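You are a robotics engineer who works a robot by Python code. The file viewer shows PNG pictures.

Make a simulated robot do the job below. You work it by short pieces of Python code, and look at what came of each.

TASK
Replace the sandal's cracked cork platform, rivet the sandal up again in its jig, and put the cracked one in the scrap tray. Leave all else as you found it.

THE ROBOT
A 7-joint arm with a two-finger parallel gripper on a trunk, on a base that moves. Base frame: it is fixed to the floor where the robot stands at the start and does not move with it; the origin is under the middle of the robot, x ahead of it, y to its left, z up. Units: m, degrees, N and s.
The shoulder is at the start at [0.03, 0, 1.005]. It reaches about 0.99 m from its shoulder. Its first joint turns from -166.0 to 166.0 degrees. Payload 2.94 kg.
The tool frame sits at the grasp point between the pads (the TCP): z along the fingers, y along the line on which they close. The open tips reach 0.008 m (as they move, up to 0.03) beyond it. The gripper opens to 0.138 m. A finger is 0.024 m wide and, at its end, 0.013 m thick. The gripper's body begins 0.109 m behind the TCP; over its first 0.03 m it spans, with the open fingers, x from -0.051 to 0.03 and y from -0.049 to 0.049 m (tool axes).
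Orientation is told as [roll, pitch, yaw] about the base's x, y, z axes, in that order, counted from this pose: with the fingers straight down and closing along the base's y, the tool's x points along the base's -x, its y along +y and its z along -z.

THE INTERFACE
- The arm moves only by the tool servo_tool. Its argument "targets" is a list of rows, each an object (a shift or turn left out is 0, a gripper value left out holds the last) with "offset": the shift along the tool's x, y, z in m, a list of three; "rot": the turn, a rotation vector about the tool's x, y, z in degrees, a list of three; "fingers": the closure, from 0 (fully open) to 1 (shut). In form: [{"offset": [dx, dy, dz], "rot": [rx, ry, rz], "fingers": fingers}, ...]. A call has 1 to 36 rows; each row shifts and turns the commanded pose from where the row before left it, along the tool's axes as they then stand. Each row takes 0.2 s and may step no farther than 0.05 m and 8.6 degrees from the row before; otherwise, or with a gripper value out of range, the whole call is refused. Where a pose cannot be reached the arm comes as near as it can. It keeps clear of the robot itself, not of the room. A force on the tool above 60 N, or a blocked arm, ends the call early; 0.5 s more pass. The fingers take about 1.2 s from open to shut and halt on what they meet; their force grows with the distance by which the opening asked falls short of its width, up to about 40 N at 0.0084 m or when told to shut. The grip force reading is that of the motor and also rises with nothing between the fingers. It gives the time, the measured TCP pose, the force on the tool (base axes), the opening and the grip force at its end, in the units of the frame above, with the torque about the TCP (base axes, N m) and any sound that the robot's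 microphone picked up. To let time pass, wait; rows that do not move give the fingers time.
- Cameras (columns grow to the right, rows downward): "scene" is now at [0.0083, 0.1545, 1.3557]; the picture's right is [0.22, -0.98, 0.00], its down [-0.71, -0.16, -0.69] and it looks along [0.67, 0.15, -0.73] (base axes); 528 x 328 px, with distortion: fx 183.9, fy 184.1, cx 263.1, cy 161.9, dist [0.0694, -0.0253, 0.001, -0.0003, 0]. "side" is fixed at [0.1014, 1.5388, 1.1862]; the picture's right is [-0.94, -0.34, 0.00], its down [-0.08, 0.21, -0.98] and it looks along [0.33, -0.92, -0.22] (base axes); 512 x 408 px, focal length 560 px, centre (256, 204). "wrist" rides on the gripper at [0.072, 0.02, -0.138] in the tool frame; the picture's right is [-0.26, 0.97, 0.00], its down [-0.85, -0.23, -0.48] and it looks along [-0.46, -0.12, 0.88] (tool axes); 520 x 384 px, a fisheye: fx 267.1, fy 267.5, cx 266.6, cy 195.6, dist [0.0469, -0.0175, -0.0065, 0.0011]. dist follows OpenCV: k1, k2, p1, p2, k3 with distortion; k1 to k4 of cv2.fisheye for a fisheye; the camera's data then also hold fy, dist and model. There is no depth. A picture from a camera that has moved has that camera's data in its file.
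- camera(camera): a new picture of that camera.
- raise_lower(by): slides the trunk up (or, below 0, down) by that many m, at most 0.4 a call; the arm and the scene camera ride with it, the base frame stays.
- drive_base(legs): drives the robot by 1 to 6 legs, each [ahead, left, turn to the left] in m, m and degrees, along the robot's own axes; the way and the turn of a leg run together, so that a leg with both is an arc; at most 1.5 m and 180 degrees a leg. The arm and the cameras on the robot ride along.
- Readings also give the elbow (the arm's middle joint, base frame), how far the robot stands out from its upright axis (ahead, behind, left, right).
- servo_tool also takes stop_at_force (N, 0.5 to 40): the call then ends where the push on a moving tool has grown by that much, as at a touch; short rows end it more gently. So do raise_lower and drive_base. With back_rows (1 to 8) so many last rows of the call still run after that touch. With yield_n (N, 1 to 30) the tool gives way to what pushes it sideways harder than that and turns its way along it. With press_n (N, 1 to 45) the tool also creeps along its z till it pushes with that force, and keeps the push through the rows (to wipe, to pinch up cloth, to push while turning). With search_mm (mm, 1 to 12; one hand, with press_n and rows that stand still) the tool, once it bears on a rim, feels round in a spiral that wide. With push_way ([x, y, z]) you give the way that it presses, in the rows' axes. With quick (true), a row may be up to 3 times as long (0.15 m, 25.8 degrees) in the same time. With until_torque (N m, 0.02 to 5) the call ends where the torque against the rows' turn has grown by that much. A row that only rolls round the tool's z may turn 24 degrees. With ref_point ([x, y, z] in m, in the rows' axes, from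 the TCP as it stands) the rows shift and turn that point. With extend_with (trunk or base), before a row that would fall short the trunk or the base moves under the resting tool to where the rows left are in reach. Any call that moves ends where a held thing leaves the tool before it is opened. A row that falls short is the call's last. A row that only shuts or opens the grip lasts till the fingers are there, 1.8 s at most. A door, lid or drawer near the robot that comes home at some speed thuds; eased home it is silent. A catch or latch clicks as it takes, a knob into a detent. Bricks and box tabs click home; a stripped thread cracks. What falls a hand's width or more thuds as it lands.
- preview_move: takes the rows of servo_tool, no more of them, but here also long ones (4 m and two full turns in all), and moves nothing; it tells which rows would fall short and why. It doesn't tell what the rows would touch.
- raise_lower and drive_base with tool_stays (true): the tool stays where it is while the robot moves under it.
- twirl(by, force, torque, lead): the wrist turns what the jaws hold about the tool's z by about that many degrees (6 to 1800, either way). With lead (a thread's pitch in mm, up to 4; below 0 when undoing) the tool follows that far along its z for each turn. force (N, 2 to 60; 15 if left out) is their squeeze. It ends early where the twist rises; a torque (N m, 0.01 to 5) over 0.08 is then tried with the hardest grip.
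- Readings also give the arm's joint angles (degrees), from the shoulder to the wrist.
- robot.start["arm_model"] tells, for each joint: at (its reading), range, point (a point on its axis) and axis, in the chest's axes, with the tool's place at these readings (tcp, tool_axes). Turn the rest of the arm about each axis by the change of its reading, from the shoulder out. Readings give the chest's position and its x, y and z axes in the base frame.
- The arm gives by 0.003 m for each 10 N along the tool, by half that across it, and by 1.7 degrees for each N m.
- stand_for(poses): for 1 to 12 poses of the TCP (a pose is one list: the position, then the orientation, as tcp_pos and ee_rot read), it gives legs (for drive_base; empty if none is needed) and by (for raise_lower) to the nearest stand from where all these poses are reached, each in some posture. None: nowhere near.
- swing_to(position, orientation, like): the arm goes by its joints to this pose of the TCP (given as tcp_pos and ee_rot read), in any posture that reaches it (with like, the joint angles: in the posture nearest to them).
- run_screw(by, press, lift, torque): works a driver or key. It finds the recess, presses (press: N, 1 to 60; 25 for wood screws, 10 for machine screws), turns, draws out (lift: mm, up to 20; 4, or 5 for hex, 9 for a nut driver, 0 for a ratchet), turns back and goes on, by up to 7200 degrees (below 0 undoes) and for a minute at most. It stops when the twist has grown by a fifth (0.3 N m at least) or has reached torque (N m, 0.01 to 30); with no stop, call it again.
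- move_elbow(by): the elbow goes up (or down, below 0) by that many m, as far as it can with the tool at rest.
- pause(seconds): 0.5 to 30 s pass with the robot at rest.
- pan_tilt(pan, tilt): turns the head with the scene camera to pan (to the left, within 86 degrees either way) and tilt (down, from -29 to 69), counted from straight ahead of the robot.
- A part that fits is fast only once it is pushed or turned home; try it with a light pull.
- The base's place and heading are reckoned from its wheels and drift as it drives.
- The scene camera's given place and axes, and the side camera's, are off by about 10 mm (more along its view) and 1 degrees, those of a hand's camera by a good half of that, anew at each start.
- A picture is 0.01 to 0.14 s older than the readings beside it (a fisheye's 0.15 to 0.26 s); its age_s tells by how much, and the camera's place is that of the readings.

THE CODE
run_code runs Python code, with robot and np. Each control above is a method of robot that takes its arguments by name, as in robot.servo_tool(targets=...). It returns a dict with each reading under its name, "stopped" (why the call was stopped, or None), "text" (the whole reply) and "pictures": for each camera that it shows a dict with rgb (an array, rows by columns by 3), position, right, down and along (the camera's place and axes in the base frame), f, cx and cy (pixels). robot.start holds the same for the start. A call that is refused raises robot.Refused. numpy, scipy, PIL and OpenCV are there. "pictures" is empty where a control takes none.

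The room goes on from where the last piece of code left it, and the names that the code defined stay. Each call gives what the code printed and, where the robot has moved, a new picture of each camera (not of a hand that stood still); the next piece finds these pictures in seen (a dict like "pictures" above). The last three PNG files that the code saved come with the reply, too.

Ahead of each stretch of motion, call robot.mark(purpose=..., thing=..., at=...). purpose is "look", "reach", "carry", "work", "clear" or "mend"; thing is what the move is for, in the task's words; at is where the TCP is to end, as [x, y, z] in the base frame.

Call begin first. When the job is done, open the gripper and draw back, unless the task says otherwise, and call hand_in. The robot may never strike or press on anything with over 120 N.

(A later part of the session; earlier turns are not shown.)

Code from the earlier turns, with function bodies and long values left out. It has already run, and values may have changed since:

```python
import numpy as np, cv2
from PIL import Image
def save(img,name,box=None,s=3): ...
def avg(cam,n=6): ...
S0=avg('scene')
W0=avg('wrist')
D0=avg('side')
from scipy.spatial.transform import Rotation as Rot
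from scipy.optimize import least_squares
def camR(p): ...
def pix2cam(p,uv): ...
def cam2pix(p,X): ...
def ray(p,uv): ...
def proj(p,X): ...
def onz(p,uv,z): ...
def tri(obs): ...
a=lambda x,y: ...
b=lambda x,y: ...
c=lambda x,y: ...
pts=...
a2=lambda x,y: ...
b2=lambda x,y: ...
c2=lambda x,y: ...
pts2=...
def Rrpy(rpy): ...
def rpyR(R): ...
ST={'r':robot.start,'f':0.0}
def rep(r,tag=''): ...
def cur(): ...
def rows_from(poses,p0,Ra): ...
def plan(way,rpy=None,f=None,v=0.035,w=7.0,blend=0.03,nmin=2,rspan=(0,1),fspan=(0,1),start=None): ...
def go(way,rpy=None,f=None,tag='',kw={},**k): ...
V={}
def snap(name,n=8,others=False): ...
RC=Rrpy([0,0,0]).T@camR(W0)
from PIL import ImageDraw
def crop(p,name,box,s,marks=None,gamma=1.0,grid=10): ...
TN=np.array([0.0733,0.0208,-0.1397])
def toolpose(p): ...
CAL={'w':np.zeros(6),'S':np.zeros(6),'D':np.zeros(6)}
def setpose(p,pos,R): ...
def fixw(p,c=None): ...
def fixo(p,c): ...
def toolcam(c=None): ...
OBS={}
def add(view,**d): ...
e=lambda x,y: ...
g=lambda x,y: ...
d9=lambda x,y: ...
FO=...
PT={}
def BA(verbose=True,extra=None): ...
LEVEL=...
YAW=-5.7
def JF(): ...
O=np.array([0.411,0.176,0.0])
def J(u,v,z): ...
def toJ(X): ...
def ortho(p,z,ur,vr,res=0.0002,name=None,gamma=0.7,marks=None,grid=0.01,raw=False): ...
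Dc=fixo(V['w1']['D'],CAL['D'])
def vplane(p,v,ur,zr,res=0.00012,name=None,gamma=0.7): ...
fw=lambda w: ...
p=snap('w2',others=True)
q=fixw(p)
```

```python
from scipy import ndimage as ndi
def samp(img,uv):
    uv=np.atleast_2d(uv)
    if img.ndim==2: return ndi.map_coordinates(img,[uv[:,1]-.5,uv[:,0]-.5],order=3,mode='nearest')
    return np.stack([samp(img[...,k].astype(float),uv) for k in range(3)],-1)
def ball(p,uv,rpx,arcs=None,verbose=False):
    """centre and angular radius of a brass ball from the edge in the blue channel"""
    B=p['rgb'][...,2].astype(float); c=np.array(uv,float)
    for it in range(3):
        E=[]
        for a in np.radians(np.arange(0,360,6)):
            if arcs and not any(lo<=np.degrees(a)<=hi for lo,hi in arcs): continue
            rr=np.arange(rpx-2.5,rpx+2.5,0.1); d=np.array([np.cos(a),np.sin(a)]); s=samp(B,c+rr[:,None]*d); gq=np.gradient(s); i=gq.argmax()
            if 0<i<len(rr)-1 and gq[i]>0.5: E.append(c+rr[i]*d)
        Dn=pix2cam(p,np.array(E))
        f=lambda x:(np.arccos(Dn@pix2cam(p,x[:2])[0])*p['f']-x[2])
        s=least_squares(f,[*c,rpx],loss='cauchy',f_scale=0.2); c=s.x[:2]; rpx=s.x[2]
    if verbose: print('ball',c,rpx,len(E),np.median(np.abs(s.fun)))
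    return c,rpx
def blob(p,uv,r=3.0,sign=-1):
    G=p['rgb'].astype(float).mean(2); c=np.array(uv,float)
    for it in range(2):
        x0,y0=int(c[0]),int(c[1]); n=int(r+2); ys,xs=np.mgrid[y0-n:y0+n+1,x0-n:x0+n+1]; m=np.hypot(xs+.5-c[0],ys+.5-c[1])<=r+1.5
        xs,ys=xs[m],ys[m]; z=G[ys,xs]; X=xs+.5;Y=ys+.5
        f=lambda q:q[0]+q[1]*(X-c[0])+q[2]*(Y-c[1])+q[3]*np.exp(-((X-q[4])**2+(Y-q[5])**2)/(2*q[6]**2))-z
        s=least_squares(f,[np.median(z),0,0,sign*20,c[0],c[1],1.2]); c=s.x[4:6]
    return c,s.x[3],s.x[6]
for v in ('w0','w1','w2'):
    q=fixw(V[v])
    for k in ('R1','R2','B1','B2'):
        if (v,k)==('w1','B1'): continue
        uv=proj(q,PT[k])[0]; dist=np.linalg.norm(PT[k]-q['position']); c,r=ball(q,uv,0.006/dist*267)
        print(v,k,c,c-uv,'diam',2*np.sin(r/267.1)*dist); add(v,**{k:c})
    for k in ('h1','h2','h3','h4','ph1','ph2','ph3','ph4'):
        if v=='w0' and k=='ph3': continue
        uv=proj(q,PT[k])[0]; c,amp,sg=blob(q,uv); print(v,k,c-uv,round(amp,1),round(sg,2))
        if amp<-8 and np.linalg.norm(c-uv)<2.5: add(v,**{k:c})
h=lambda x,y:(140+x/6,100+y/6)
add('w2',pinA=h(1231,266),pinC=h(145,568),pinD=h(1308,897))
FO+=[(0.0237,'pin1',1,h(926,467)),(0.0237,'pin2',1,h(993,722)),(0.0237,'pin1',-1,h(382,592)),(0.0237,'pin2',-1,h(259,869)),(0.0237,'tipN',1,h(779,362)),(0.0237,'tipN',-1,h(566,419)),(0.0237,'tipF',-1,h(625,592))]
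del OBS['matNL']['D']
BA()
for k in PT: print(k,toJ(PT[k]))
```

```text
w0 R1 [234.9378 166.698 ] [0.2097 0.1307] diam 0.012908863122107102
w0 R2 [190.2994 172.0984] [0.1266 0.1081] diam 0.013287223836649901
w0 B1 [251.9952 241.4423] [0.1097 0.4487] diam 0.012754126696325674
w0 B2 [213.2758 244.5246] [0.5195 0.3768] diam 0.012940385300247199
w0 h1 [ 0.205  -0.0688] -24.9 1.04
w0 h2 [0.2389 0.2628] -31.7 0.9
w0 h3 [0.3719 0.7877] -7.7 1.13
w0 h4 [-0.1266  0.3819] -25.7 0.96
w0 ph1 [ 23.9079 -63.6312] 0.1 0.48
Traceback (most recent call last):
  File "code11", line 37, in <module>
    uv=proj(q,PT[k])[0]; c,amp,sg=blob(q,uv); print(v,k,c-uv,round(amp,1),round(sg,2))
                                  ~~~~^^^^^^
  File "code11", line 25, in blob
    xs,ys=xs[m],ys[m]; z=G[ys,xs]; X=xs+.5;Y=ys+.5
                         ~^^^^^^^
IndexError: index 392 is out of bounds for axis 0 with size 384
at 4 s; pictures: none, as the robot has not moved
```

```python
def blob(p,uv,r=2.0,sign=-1,G=None):
    G=p['rgb'].astype(float).mean(2) if G is None else G; c=np.array(uv,float)
    for it in range(2):
        x0,y0=int(c[0]),int(c[1]); n=int(r+2); ys,xs=np.mgrid[y0-n:y0+n+1,x0-n:x0+n+1]; m=(np.hypot(xs+.5-c[0],ys+.5-c[1])<=r+1.0)&(xs>=0)&(ys>=0)&(xs<G.shape[1])&(ys<G.shape[0])
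        xs,ys=xs[m],ys[m]; z=G[ys,xs]; X=xs+.5;Y=ys+.5
        f=lambda q:q[0]+q[1]*(X-c[0])+q[2]*(Y-c[1])+q[3]*np.exp(-((X-q[4])**2+(Y-q[5])**2)/(2*q[6]**2))-z
        s=least_squares(f,[np.median(z),0,0,sign*20,c[0],c[1],1.1],bounds=([0,-20,-20,-300,c[0]-2,c[1]-2,0.6],[300,20,20,300,c[0]+2,c[1]+2,3])); c=s.x[4:6]
    return c,s.x[3],s.x[6]
for v in ('w0','w1','w2'):
    q=fixw(V[v])
    for k in ('R1','R2','B1','B2'):
        if (v,k)==('w1','B1'): continue
        uv=proj(q,PT[k])[0]; dist=np.linalg.norm(PT[k]-q['position']); c,r=ball(q,uv,0.0063/dist*267,arcs=[(180,360),(0,30),(150,180)] if (v,k)==('w2','R2') else None)
        print(v,k,c,c-uv,'diam',2*np.sin(r/267.1)*dist); add(v,**{k:c})
    for k in ('h1','h2','h3','h4','ph1','ph2','ph3','ph4'):
        if v=='w0' and k=='ph3': continue
        uv=proj(q,PT[k])[0]; c,amp,sg=blob(q,uv); print(v,k,c-uv,round(amp,1),round(sg,2))
        if amp<-12 and np.linalg.norm(c-uv)<2 and sg<1.5: add(v,**{k:c})
h=lambda x,y:(140+x/6,100+y/6)
add('w2',pinA=h(1231,266),pinC=h(145,568),pinD=h(1308,897))
FO+=[(0.0237,'pin1',1,h(926,467)),(0.0237,'pin2',1,h(993,722)),(0.0237,'pin1',-1,h(382,592)),(0.0237,'pin2',-1,h(259,869)),(0.0237,'tipN',1,h(779,362)),(0.0237,'tipN',-1,h(566,419)),(0.0237,'tipF',-1,h(625,592))]
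del OBS['matNL']['D']
BA()
for k in PT: print(k,toJ(PT[k]))
```

```text
w0 R1 [234.9426 166.6875] [0.2144 0.1201] diam 0.012922697262153485
w0 R2 [190.3007 172.0947] [0.1279 0.1044] diam 0.013285702686889316
w0 B1 [251.9974 241.4497] [0.1119 0.456 ] diam 0.012768572150044715
w0 B2 [213.2698 244.6064] [0.5134 0.4585] diam 0.012759013274869143
w0 h1 [ 0.2115 -0.0862] -24.9 1.01
w0 h2 [0.2496 0.2593] -31.8 0.86
w0 h3 [0.3317 0.8986] -7.9 0.9
w0 h4 [-0.1014  0.3673] -25.7 0.94
w0 ph1 [0.0531 0.2351] -42.0 0.6
w0 ph2 [0.1483 0.4065] -34.0 0.64
w0 ph4 [0.0034 0.1242] -31.8 0.6
w1 R1 [286.5208  92.0615] [0.1418 0.3432] diam 0.012851260075486102
w1 R2 [227.1919 106.0689] [0.2454 0.2843] diam 0.013089153297568804
w1 B2 [259.799 207.287] [-0.1458 -0.0288] diam 0.012883350334464588
w1 h1 [-0.2584  0.1658] -28.2 0.98
w1 h2 [-0.0639 -0.1825] -33.7 0.91
w1 h3 [-0.054  -0.1851] -30.0 0.82
w1 h4 [ 0.1645 -0.1558] -23.0 0.87
w1 ph1 [ 0.0019 -0.1394] -61.4 0.76
w1 ph2 [ 0.0139 -0.0663] -34.5 0.83
w1 ph3 [ 0.0324 -0.0874] -34.0 0.83
w1 ph4 [0.2263 0.0048] -29.0 0.71
w2 R1 [260.9767 175.6343] [ 0.7758 -0.2322] diam 0.013097549586725755
w2 R2 [189.8814 190.6796] [1.2935 0.0069] diam 0.013519693850794637
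w2 B1 [292.4748 282.171 ] [ 0.1227 -0.1794] diam 0.013087109351125847
w2 B2 [236.1302 290.0467] [ 1.2408 -0.3679] diam 0.012648238840329071
w2 h1 [ 1.463 -0.826] -38.0 1.05
w2 h2 [ 1.4274 -1.0632] -44.0 0.91
w2 h3 [ 1.0177 -1.0777] -30.4 0.95
w2 h4 [ 0.9527 -0.7027] -40.2 0.94
w2 ph1 [-3.1457  1.9182] -0.9 0.6
w2 ph2 [ 1.0923 -1.093 ] -27.8 0.64
w2 ph3 [0.    0.564] 51.3 1.49
w2 ph4 [4.     0.4096] 43.0 1.65
w [-0.8459  6.0886  3.3543] [ 0.3666 -0.0033 -0.6545]
S [-13.8785  -5.5244  14.1198] [ 0.0126 -0.0084 -0.4404]
D [ 1.1294  6.4698 -1.2951] [0.061  0.2353 0.2189]
sd w [0.3746 0.1965 1.1286] [0.0865 0.0713 0.0425]
finger [ 0.0117  0.0005  0.0129  0.0139 -0.0372  0.0123  0.0149 -0.0773] {0.0237: np.float64(0.0295), 0.0549: np.float64(0.0297), 0.1378: np.float64(0.008)}
R1 [0.4118 0.1763 0.8685] [0.4 0.2 1.2]
R2 [0.4036 0.1166 0.8685] [0.4 0.3 1.2]
B1 [0.5317 0.1642 0.8685] [0.8 0.4 1.3]
B2 [0.5235 0.1048 0.8685] [0.7 0.5 1.3]
bowc [0.4487 0.1124 0.909 ] [0.6 0.5 1.7]
pinA [0.422  0.2507 0.8352] [0.8 0.6 2.1]
pinB [0.4666 0.2861 0.8359] [1.4 1.1 2.3]
pinC [0.4094 0.0735 0.837 ] [1.  1.4 3. ]
pinD [0.544  0.2391 0.8354] [1.4 0.7 2. ]
pinE [0.5867 0.2735 0.8353] [2.  1.3 2.4]
jigNR [0.3797 0.0206 0.8297] [0.8 1.1 1.7]
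jigNL [0.4098 0.3198 0.8297] [0.9 1.  1.7]
jigFL [0.6497 0.2939 0.8297] [1.6 1.1 1.7]
h1 [ 0.425  -0.0992  0.8273] [0.5 1.  1.4]
h2 [ 0.4743 -0.1037  0.8273] [0.7 1.  1.4]
h3 [ 0.4198 -0.1483  0.8273] [0.6 1.1 1.4]
h4 [ 0.4692 -0.153   0.8274] [0.7 1.2 1.4]
ph1 [ 0.5181 -0.3152  0.8521] [1.1 2.4 1.8]
ph2 [ 0.5098 -0.3733  0.852 ] [1.1 2.8 1.8]
ph4 [ 0.6004 -0.3824  0.852 ] [1.4 3.  1.8]
matNL [ 0.3793 -0.0521  0.8273] [0.9 1.2 1.4]
bowB [0.5682 0.0997 0.909 ] [1.2 0.6 1.7]
ph3 [ 0.6035 -0.3226  0.8521] [1.4 2.7 1.8]
big [((0.1378, 'tipF', 1), array([-0.4, -0.8])), (('pinD', 'w1'), array([0.6, 0.7])), (('jigNR', 'D'), array([ 0.8, -0.2])), (('jigNL', 'w0'), array([0.6, 1. ])), (('jigFL', 'w0'), array([-0.8,  0.1])), (('h3', 'w0'), array([ 0. , -0.8])), (('matNL', 'S'), array([-0.9, -0.8]))]
cost 53.095978884459626 155
R1 [0.0007 0.0004 0.8685]
R2 [-0.0015 -0.0598  0.8685]
B1 [0.1212 0.0002 0.8685]
B2 [ 0.119  -0.0597  0.8685]
bowc [ 0.0438 -0.0595  0.909 ]
pinA [0.0035 0.0755 0.8352]
pinB [0.0444 0.1151 0.8359]
pinC [ 0.0086 -0.1022  0.837 ]
pinD [0.1261 0.076  0.8354]
pinE [0.1651 0.1145 0.8353]
jigNR [-0.0157 -0.1578  0.8297]
jigNL [-0.0155  0.1429  0.8297]
jigFL [0.2258 0.141  0.8297]
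h1 [ 0.0413 -0.2724  0.8273]
h2 [ 0.0908 -0.2721  0.8273]
h3 [ 0.041  -0.3218  0.8273]
h4 [ 0.0906 -0.3216  0.8274]
ph1 [ 0.1554 -0.4781  0.8521]
ph2 [ 0.1529 -0.5368  0.852 ]
ph4 [ 0.2439 -0.5368  0.852 ]
matNL [-0.0089 -0.2301  0.8273]
bowB [ 0.164  -0.0603  0.909 ]
ph3 [ 0.2411 -0.477   0.8521]
at 4 s; pictures: none, as the robot has not moved
```

```python
def cur():
    return toolpose(robot.camera(camera='wrist')['pictures']['wrist'])
def where():
    t,R=cur(); print('   J',toJ(t),'rpy',rpyR(R).round(2)); return t,R
def grip(f,tag='grip',n=1,**kw):
    ST['f']=f; return rep(robot.servo_tool(targets=[{'fingers':float(f)}]*n,**kw),tag)
robot.mark(purpose='reach',thing='rivet (narrow strap, near side)',at=list(J(-0.0055,0.0004,0.894)))
go([J(-0.0055,0.0004,0.894)],[0,0,YAW],None,'downR1',kw=dict(stop_at_force=3),v=0.008)
where()
p=snap('w3',4)
if not ST['r']['stopped']:
    grip(1.0); where()
p=snap('w4',others=True)
crop(V['w3'],'a.png',(200,130,320,250),9,gamma=0.7)
crop(p,'b.png',(200,130,320,250),9,gamma=0.7)
crop(p['D'],'c.png',(290,170,350,230),16,gamma=0.8)
```

```text
downR1 t 5.3 tcp [0.4055, 0.1753, 0.8954] rot [0.2, -0.1, -5.6] F [-0.2, 0.1, 1.1] M [-0.03, -0.01, -0.01] w 0.0237 gf 0.1 stop None ["joints allow a turn about the tool's z of: [150.0, -260.0]"] chest [0.0008, -0.0004, 1.0057]
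   J [-0.005   0.0003  0.8932] rpy [ 0.2  -0.11 -5.52]
w3 cam in tool [ 0.0733  0.0208 -0.1397] rot [ 0.2003 -0.1103 -5.5187]
grip t 6.1 tcp [0.4064, 0.1757, 0.8954] rot [0.3, -0.2, -5.6] F [-0.3, 0.5, 4.9] M [0.02, 0.01, 0.01] w 0.0131 gf 40.4 stop None ['mean force: [-0.37, 0.12, 3.37]', "joints allow a turn about the tool's z of: [150.0, -260.0]"] chest [0.0005, -0.0005, 1.0057]
   J [-0.0048 -0.      0.8942] rpy [ 0.24 -0.24 -5.54]
w4 cam in tool [ 0.0733  0.0208 -0.1397] rot [ 0.2373 -0.2385 -5.5355]
at 6 s; pictures: scene, wrist, side, a.png, b.png, c.png
```

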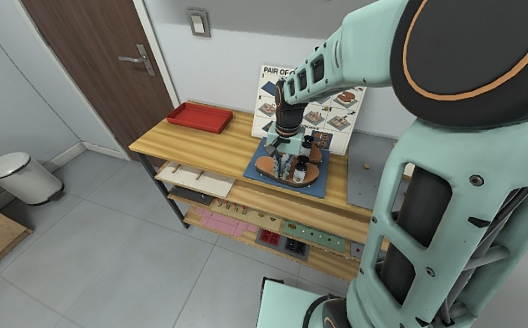

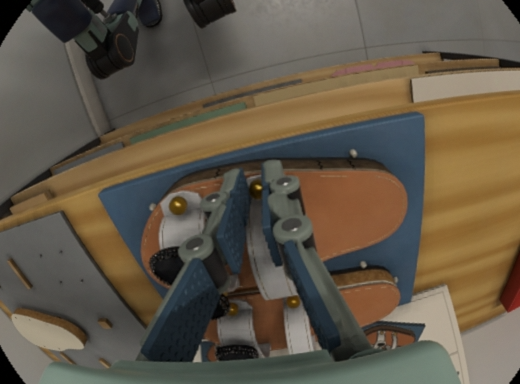

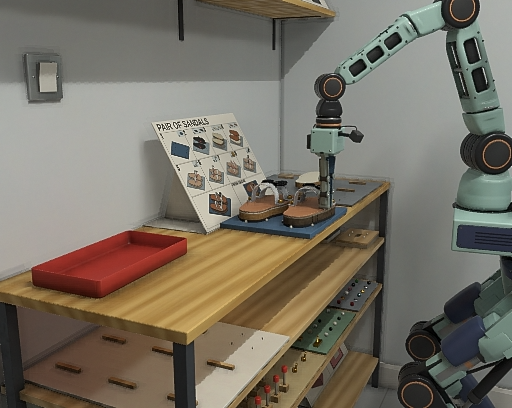

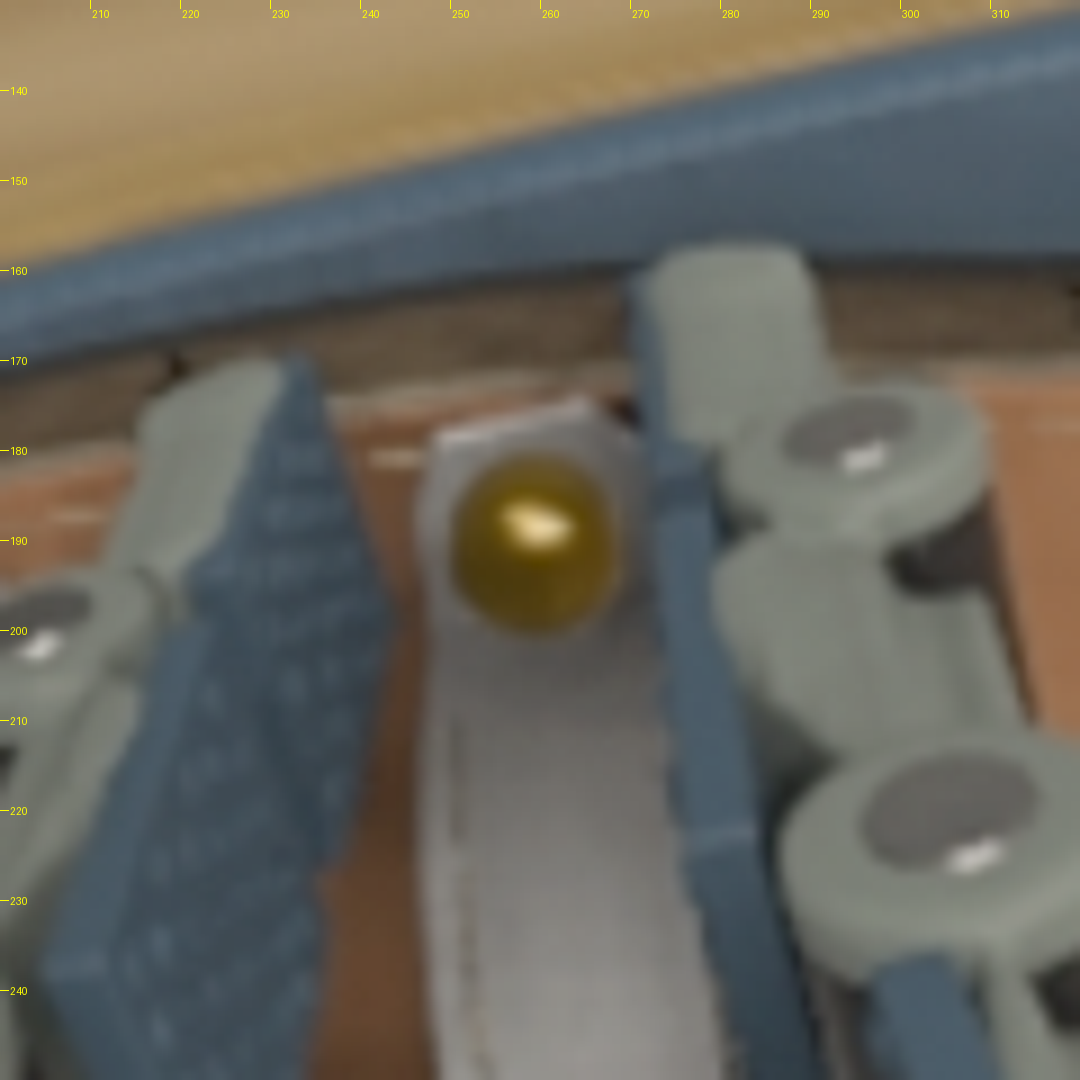

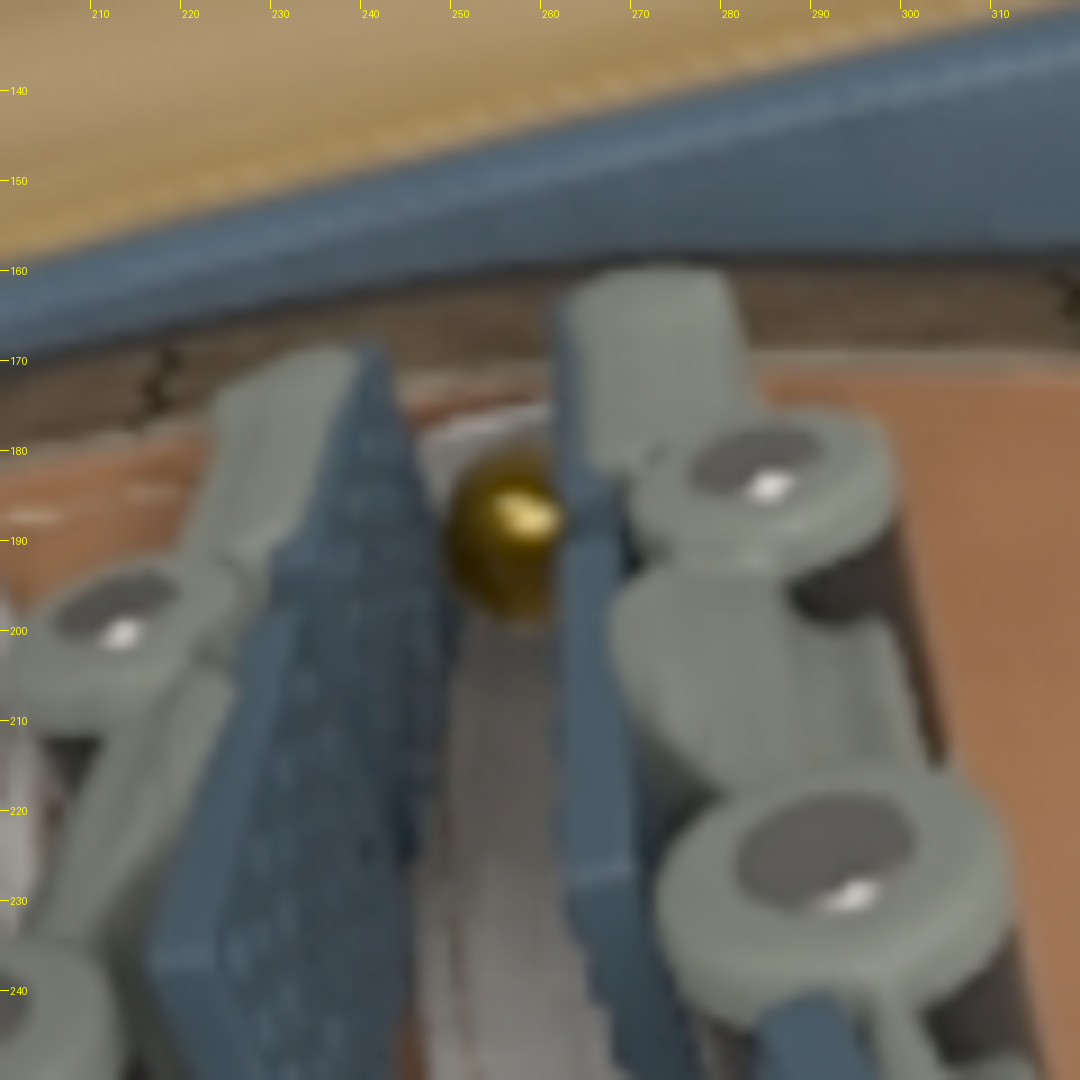

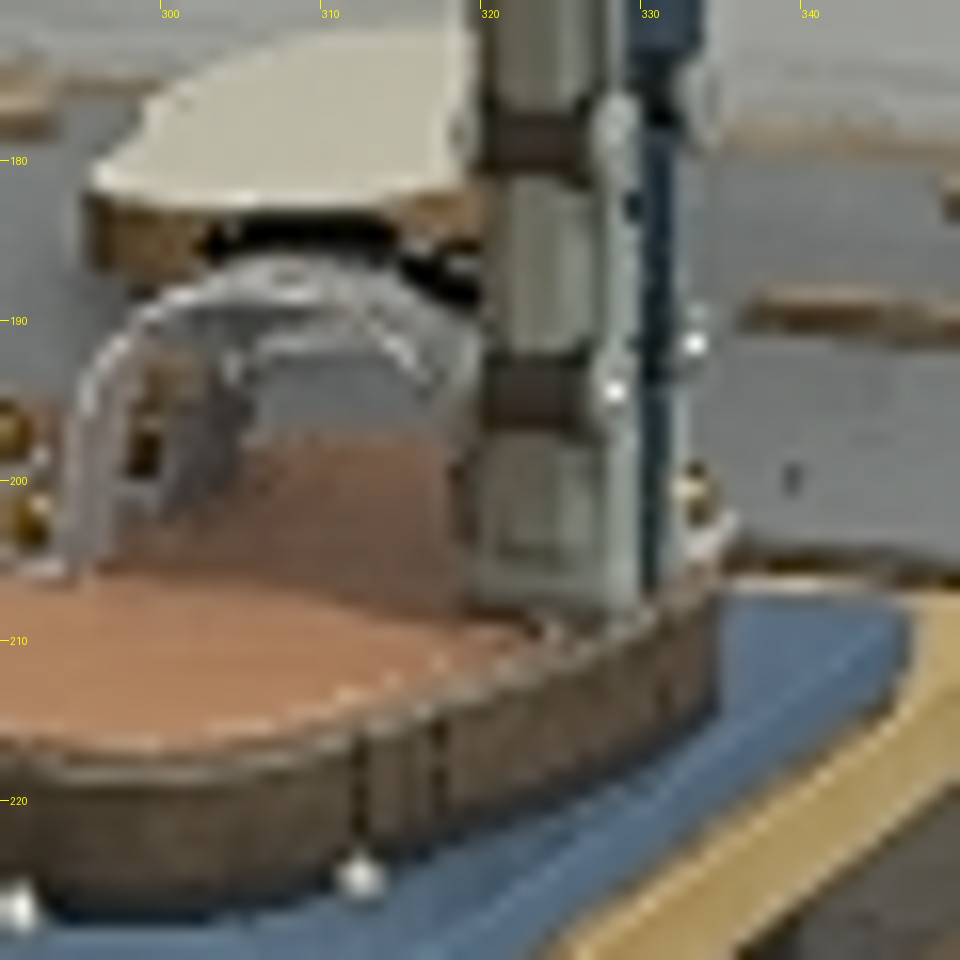

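```python
robot.mark(purpose='work',thing='rivet (narrow strap, near side): pull out',at=list(J(-0.005,0.0003,0.93)))
t,R=cur()
r=rep(robot.servo_tool(targets=[{'offset':list(R.T@np.array([0,0,0.002]))}]*4),'pull'); where()
p=snap('w5',others=True)
crop(p,'b.png',(140,110,380,290),6,gamma=0.7)
crop(p['D'],'c.png',(270,170,350,235),16,gamma=0.8)
```

```text
pull t 7.4 tcp [0.4074, 0.1764, 0.9026] rot [0.3, -0.3, -5.6] F [1.2, 0.3, -2.2] M [-0.03, 0.02, -0.04] w 0.0126 gf 39.7 stop None ["joints allow a turn about the tool's z of: [150.0, -210.0]"] chest [0.001, -0.0004, 1.0057]
   J [-0.0023 -0.0005  0.9014] rpy [ 0.22 -0.18 -5.51]
w5 cam in tool [ 0.0733  0.0208 -0.1397] rot [ 0.2249 -0.1773 -5.5109]
at 7 s; pictures: scene, wrist, side, b.png, c.png
```

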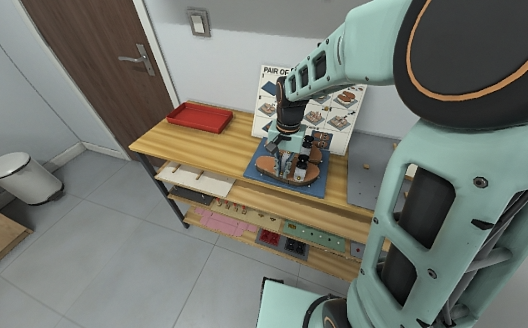

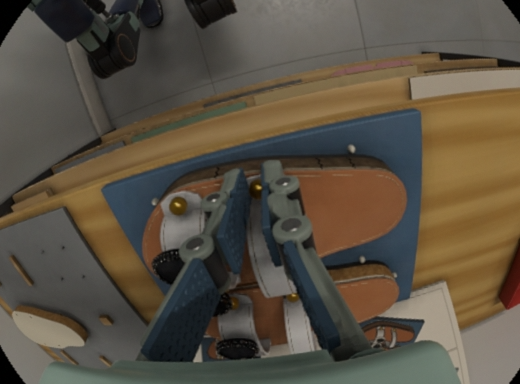

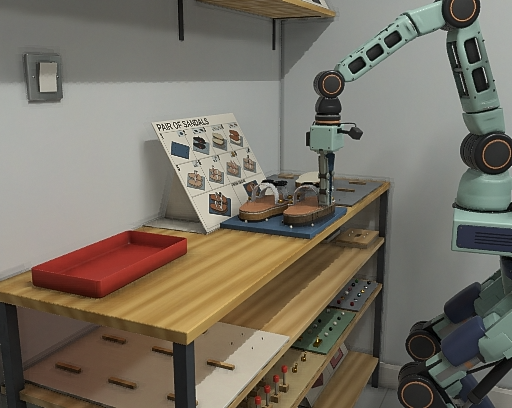

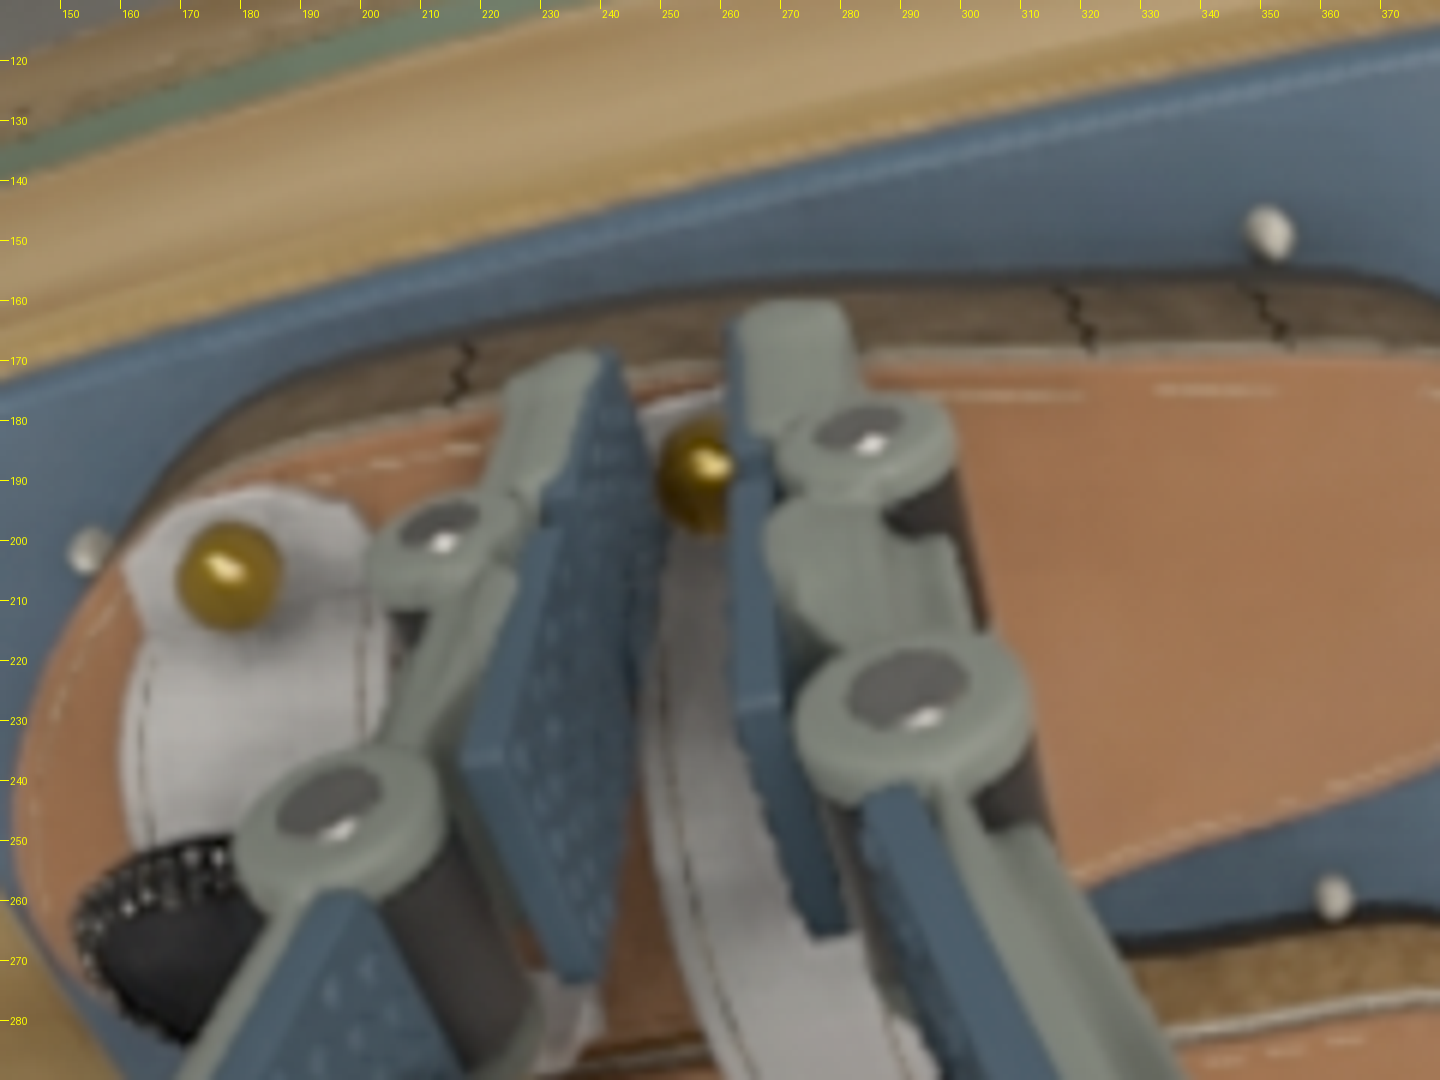

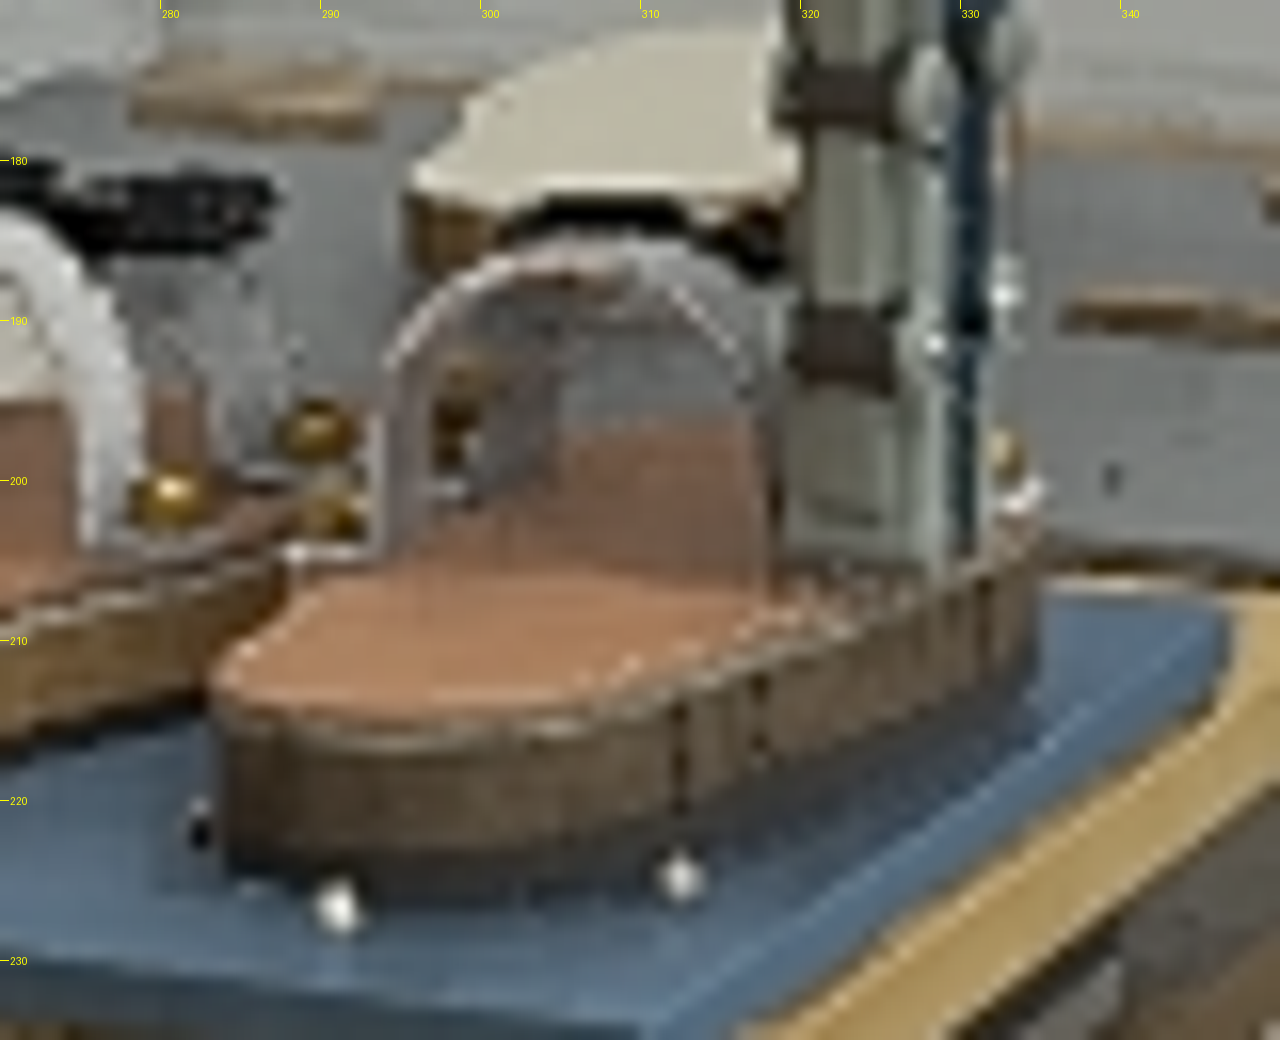

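```python
r=rep(robot.pause(seconds=1.0),'pause'); where()
p=snap('w6',12,others=True); p['D']=avg('side',8)
for v in ('w3','w4','w5','w6'):
    q=fixw(V[v]); out=[]
    for k in ('h1','h2','h3','h4'):
        uv=proj(q,PT[k])[0]; c,amp,sg=blob(q,uv); out.append((c-uv).round(2))
    print(v,out)
A=crop(V['w4'],None,(290,135,420,200),10,gamma=0.55);B=crop(p,None,(290,135,420,200),10,gamma=0.55)
def stack(ims,name,horiz=False):
    W=sum(i.width for i in ims) if horiz else max(i.width for i in ims); H=max(i.height for i in ims) if horiz else sum(i.height for i in ims)
    o=Image.new('RGB',(W,H)); x=0
    for i in ims: o.paste(i,(x,0) if horiz else (0,x)); x+=i.width if horiz else i.height
    o.save(name)
stack([A,B],'a.png')
stack([crop(V['w4']['D'],None,(272,195,347,235),18,gamma=0.55),crop(p['D'],None,(272,195,347,235),18,gamma=0.55)],'b.png')
stack([crop(V['w4']['S'],None,(248,155,325,195),18,gamma=0.55),crop(p['S'],None,(248,155,325,195),18,gamma=0.55)],'c.png')
```

```text
pause t 8.4 tcp [0.4074, 0.1764, 0.9029] rot [0.2, -0.3, -5.6] F [0.4, 1.3, -2.7] M [-0.04, 0.1, 0.04] w 0.0126 gf 40.0 stop None ['mean force: [0.2, -0.42, -2.56]'] chest [0.0009, -0.0004, 1.0057]
   J [-0.0022 -0.0005  0.9017] rpy [ 0.22 -0.17 -5.5 ]
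w6 cam in tool [ 0.0733  0.0208 -0.1397] rot [ 0.2194 -0.1716 -5.4994]
w3 [array([ 1.4 , -0.32]), array([ 0.95, -0.27]), array([0.77, 0.01]), array([1.01, 0.01])]
w4 [array([ 1.2 , -0.53]), array([ 1.1 , -0.31]), array([ 1.03, -0.32]), array([ 1.09, -0.6 ])]
w5 [array([1.24, 0.51]), array([1.1 , 0.79]), array([1.24, 0.57]), array([0.88, 0.84])]
w6 [array([0.92, 0.22]), array([0.9 , 0.43]), array([0.84, 0.38]), array([1.  , 0.18])]
at 8 s; pictures: scene, wrist, side, a.png, b.png, c.png
```

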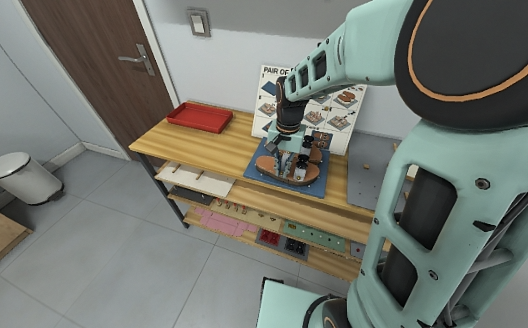

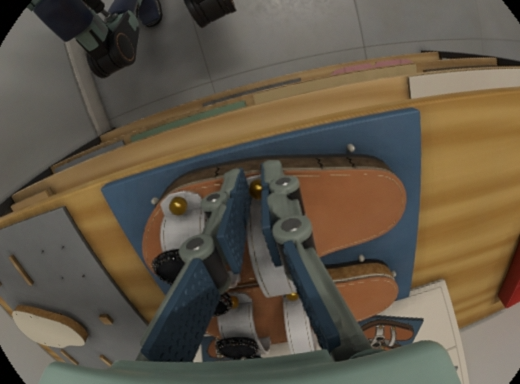

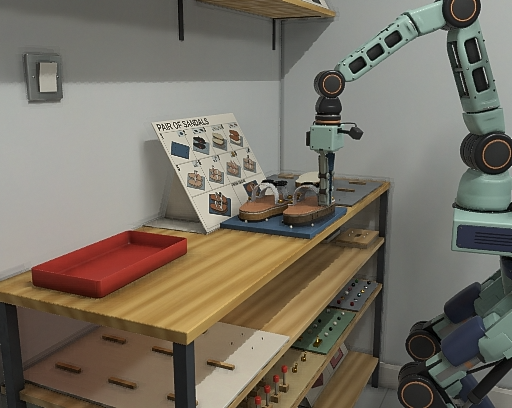

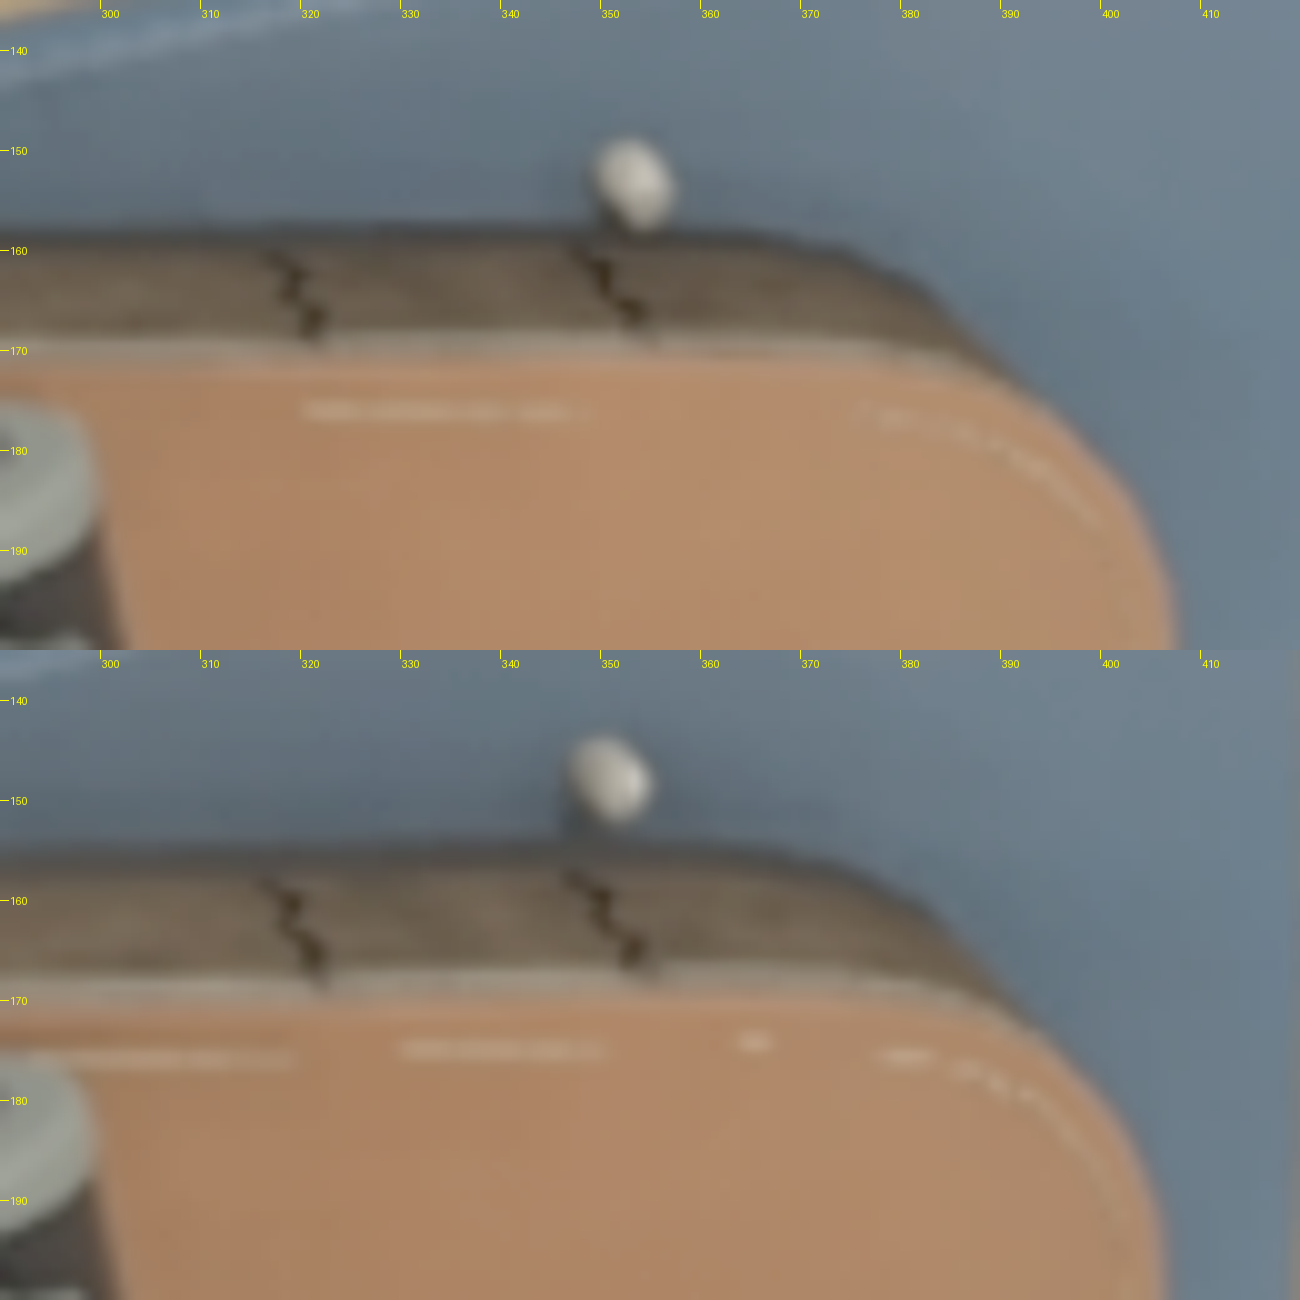

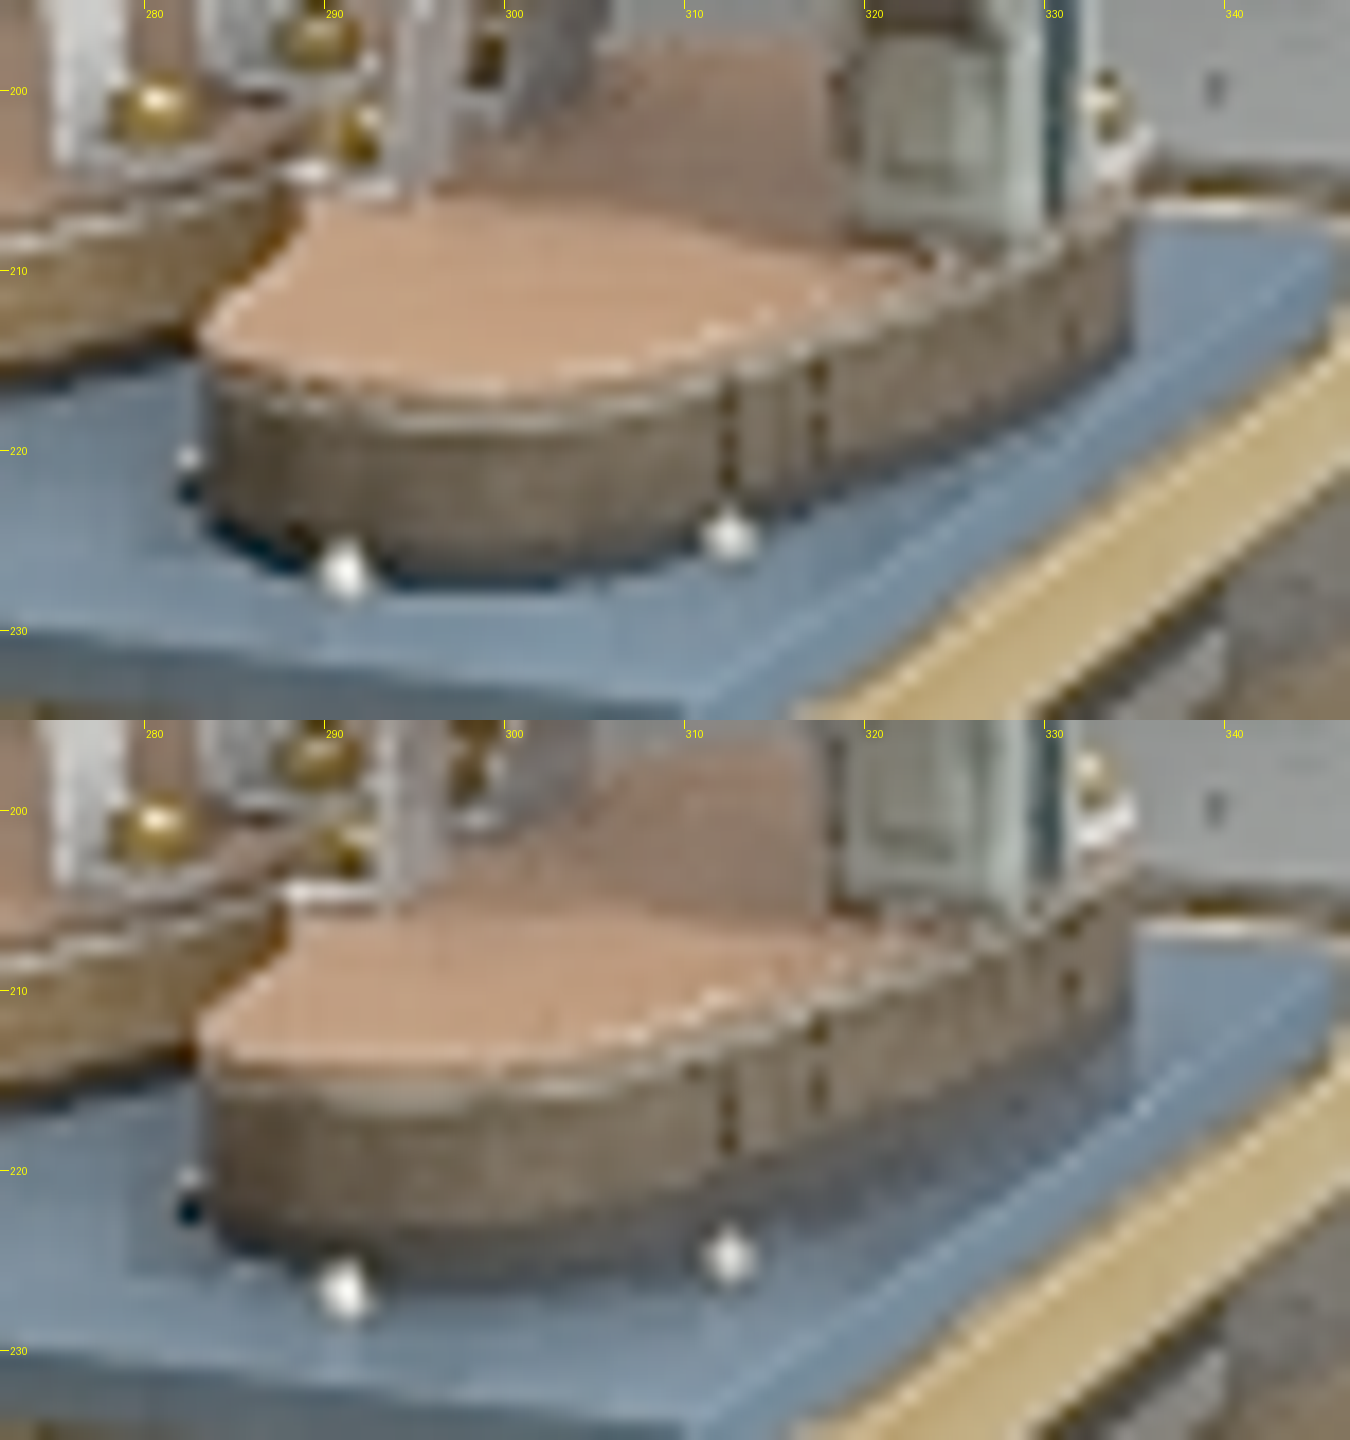

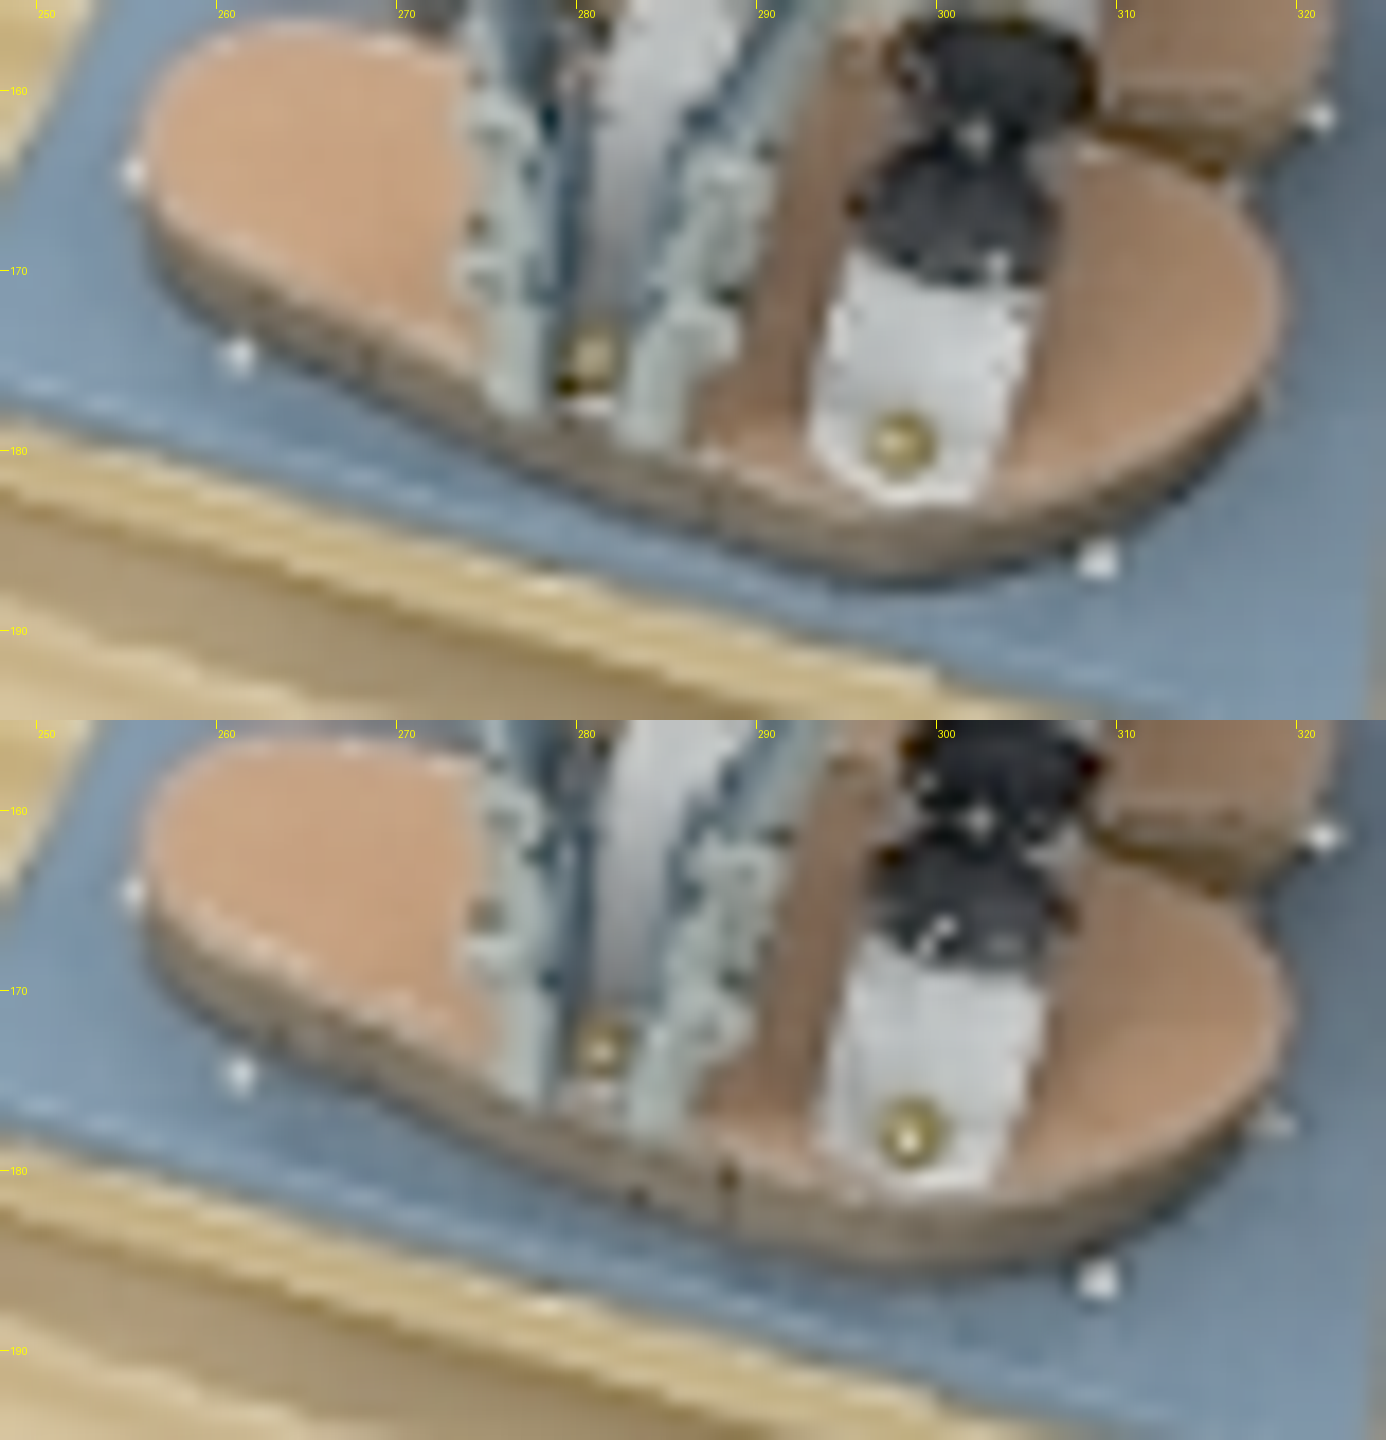

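```python
robot.mark(purpose='mend',thing='sandal: set back in its jig',at=list(J(-0.0045,0.0,0.8945)))
def step(dJ,rotw=None,n=1,tag='step',ref=None,still=2,f=None,**kw):
    """small move given in jig axes (m), turn about jig axes (deg), optionally about a point in the tool frame"""
    t,R=cur(); poses=[]; d=JF()@np.array(dJ,float); rv=np.zeros(3) if rotw is None else JF()@np.radians(rotw); rf=np.zeros(3) if ref is None else np.array(ref)
    for i in range(1,n+1):
        Ri=Rot.from_rotvec(rv*i/n).as_matrix()@R; poses.append((t+R@rf+d*i/n-Ri@rf,Ri,f))
    rows=rows_from(poses,t,R)+[{}]*still
    if f is not None: ST['f']=f
    r=rep(robot.servo_tool(targets=rows,**kw),tag); where(); return r
r=step([-0.0014,0.0003,-0.004],n=4,tag='lower',still=3)
p=snap('w7',8,others=True)
stack([crop(V['w4'],None,(225,155,295,215),12,gamma=0.55),crop(p,None,(225,155,295,215),12,gamma=0.55)],'a.png',True)
stack([crop(V['w4']['D'],None,(272,195,347,235),18,gamma=0.55),crop(p['D'],None,(272,195,347,235),18,gamma=0.55)],'b.png')
crop(V['w1'],'c.png',(180,300,430,365),6,gamma=0.8)
```

```text
lower t 9.8 tcp [0.4072, 0.1774, 0.8994] rot [0.4, -0.6, -5.5] F [3.5, -0.3, -0.6] M [0.01, -0.15, -0.02] w 0.0126 gf 39.6 stop None ['mean force: [2.48, 0.14, -0.69]', "joints allow a turn about the tool's z of: [150.0, -210.0]"] chest [0.001, -0.0004, 1.0057]
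   J [-0.0051 -0.0005  0.8985] rpy [ 0.38 -0.59 -5.45]
w7 cam in tool [ 0.0733  0.0208 -0.1397] rot [ 0.3759 -0.5872 -5.4525]
at 10 s; pictures: scene, wrist, side, a.png, b.png, c.png
```

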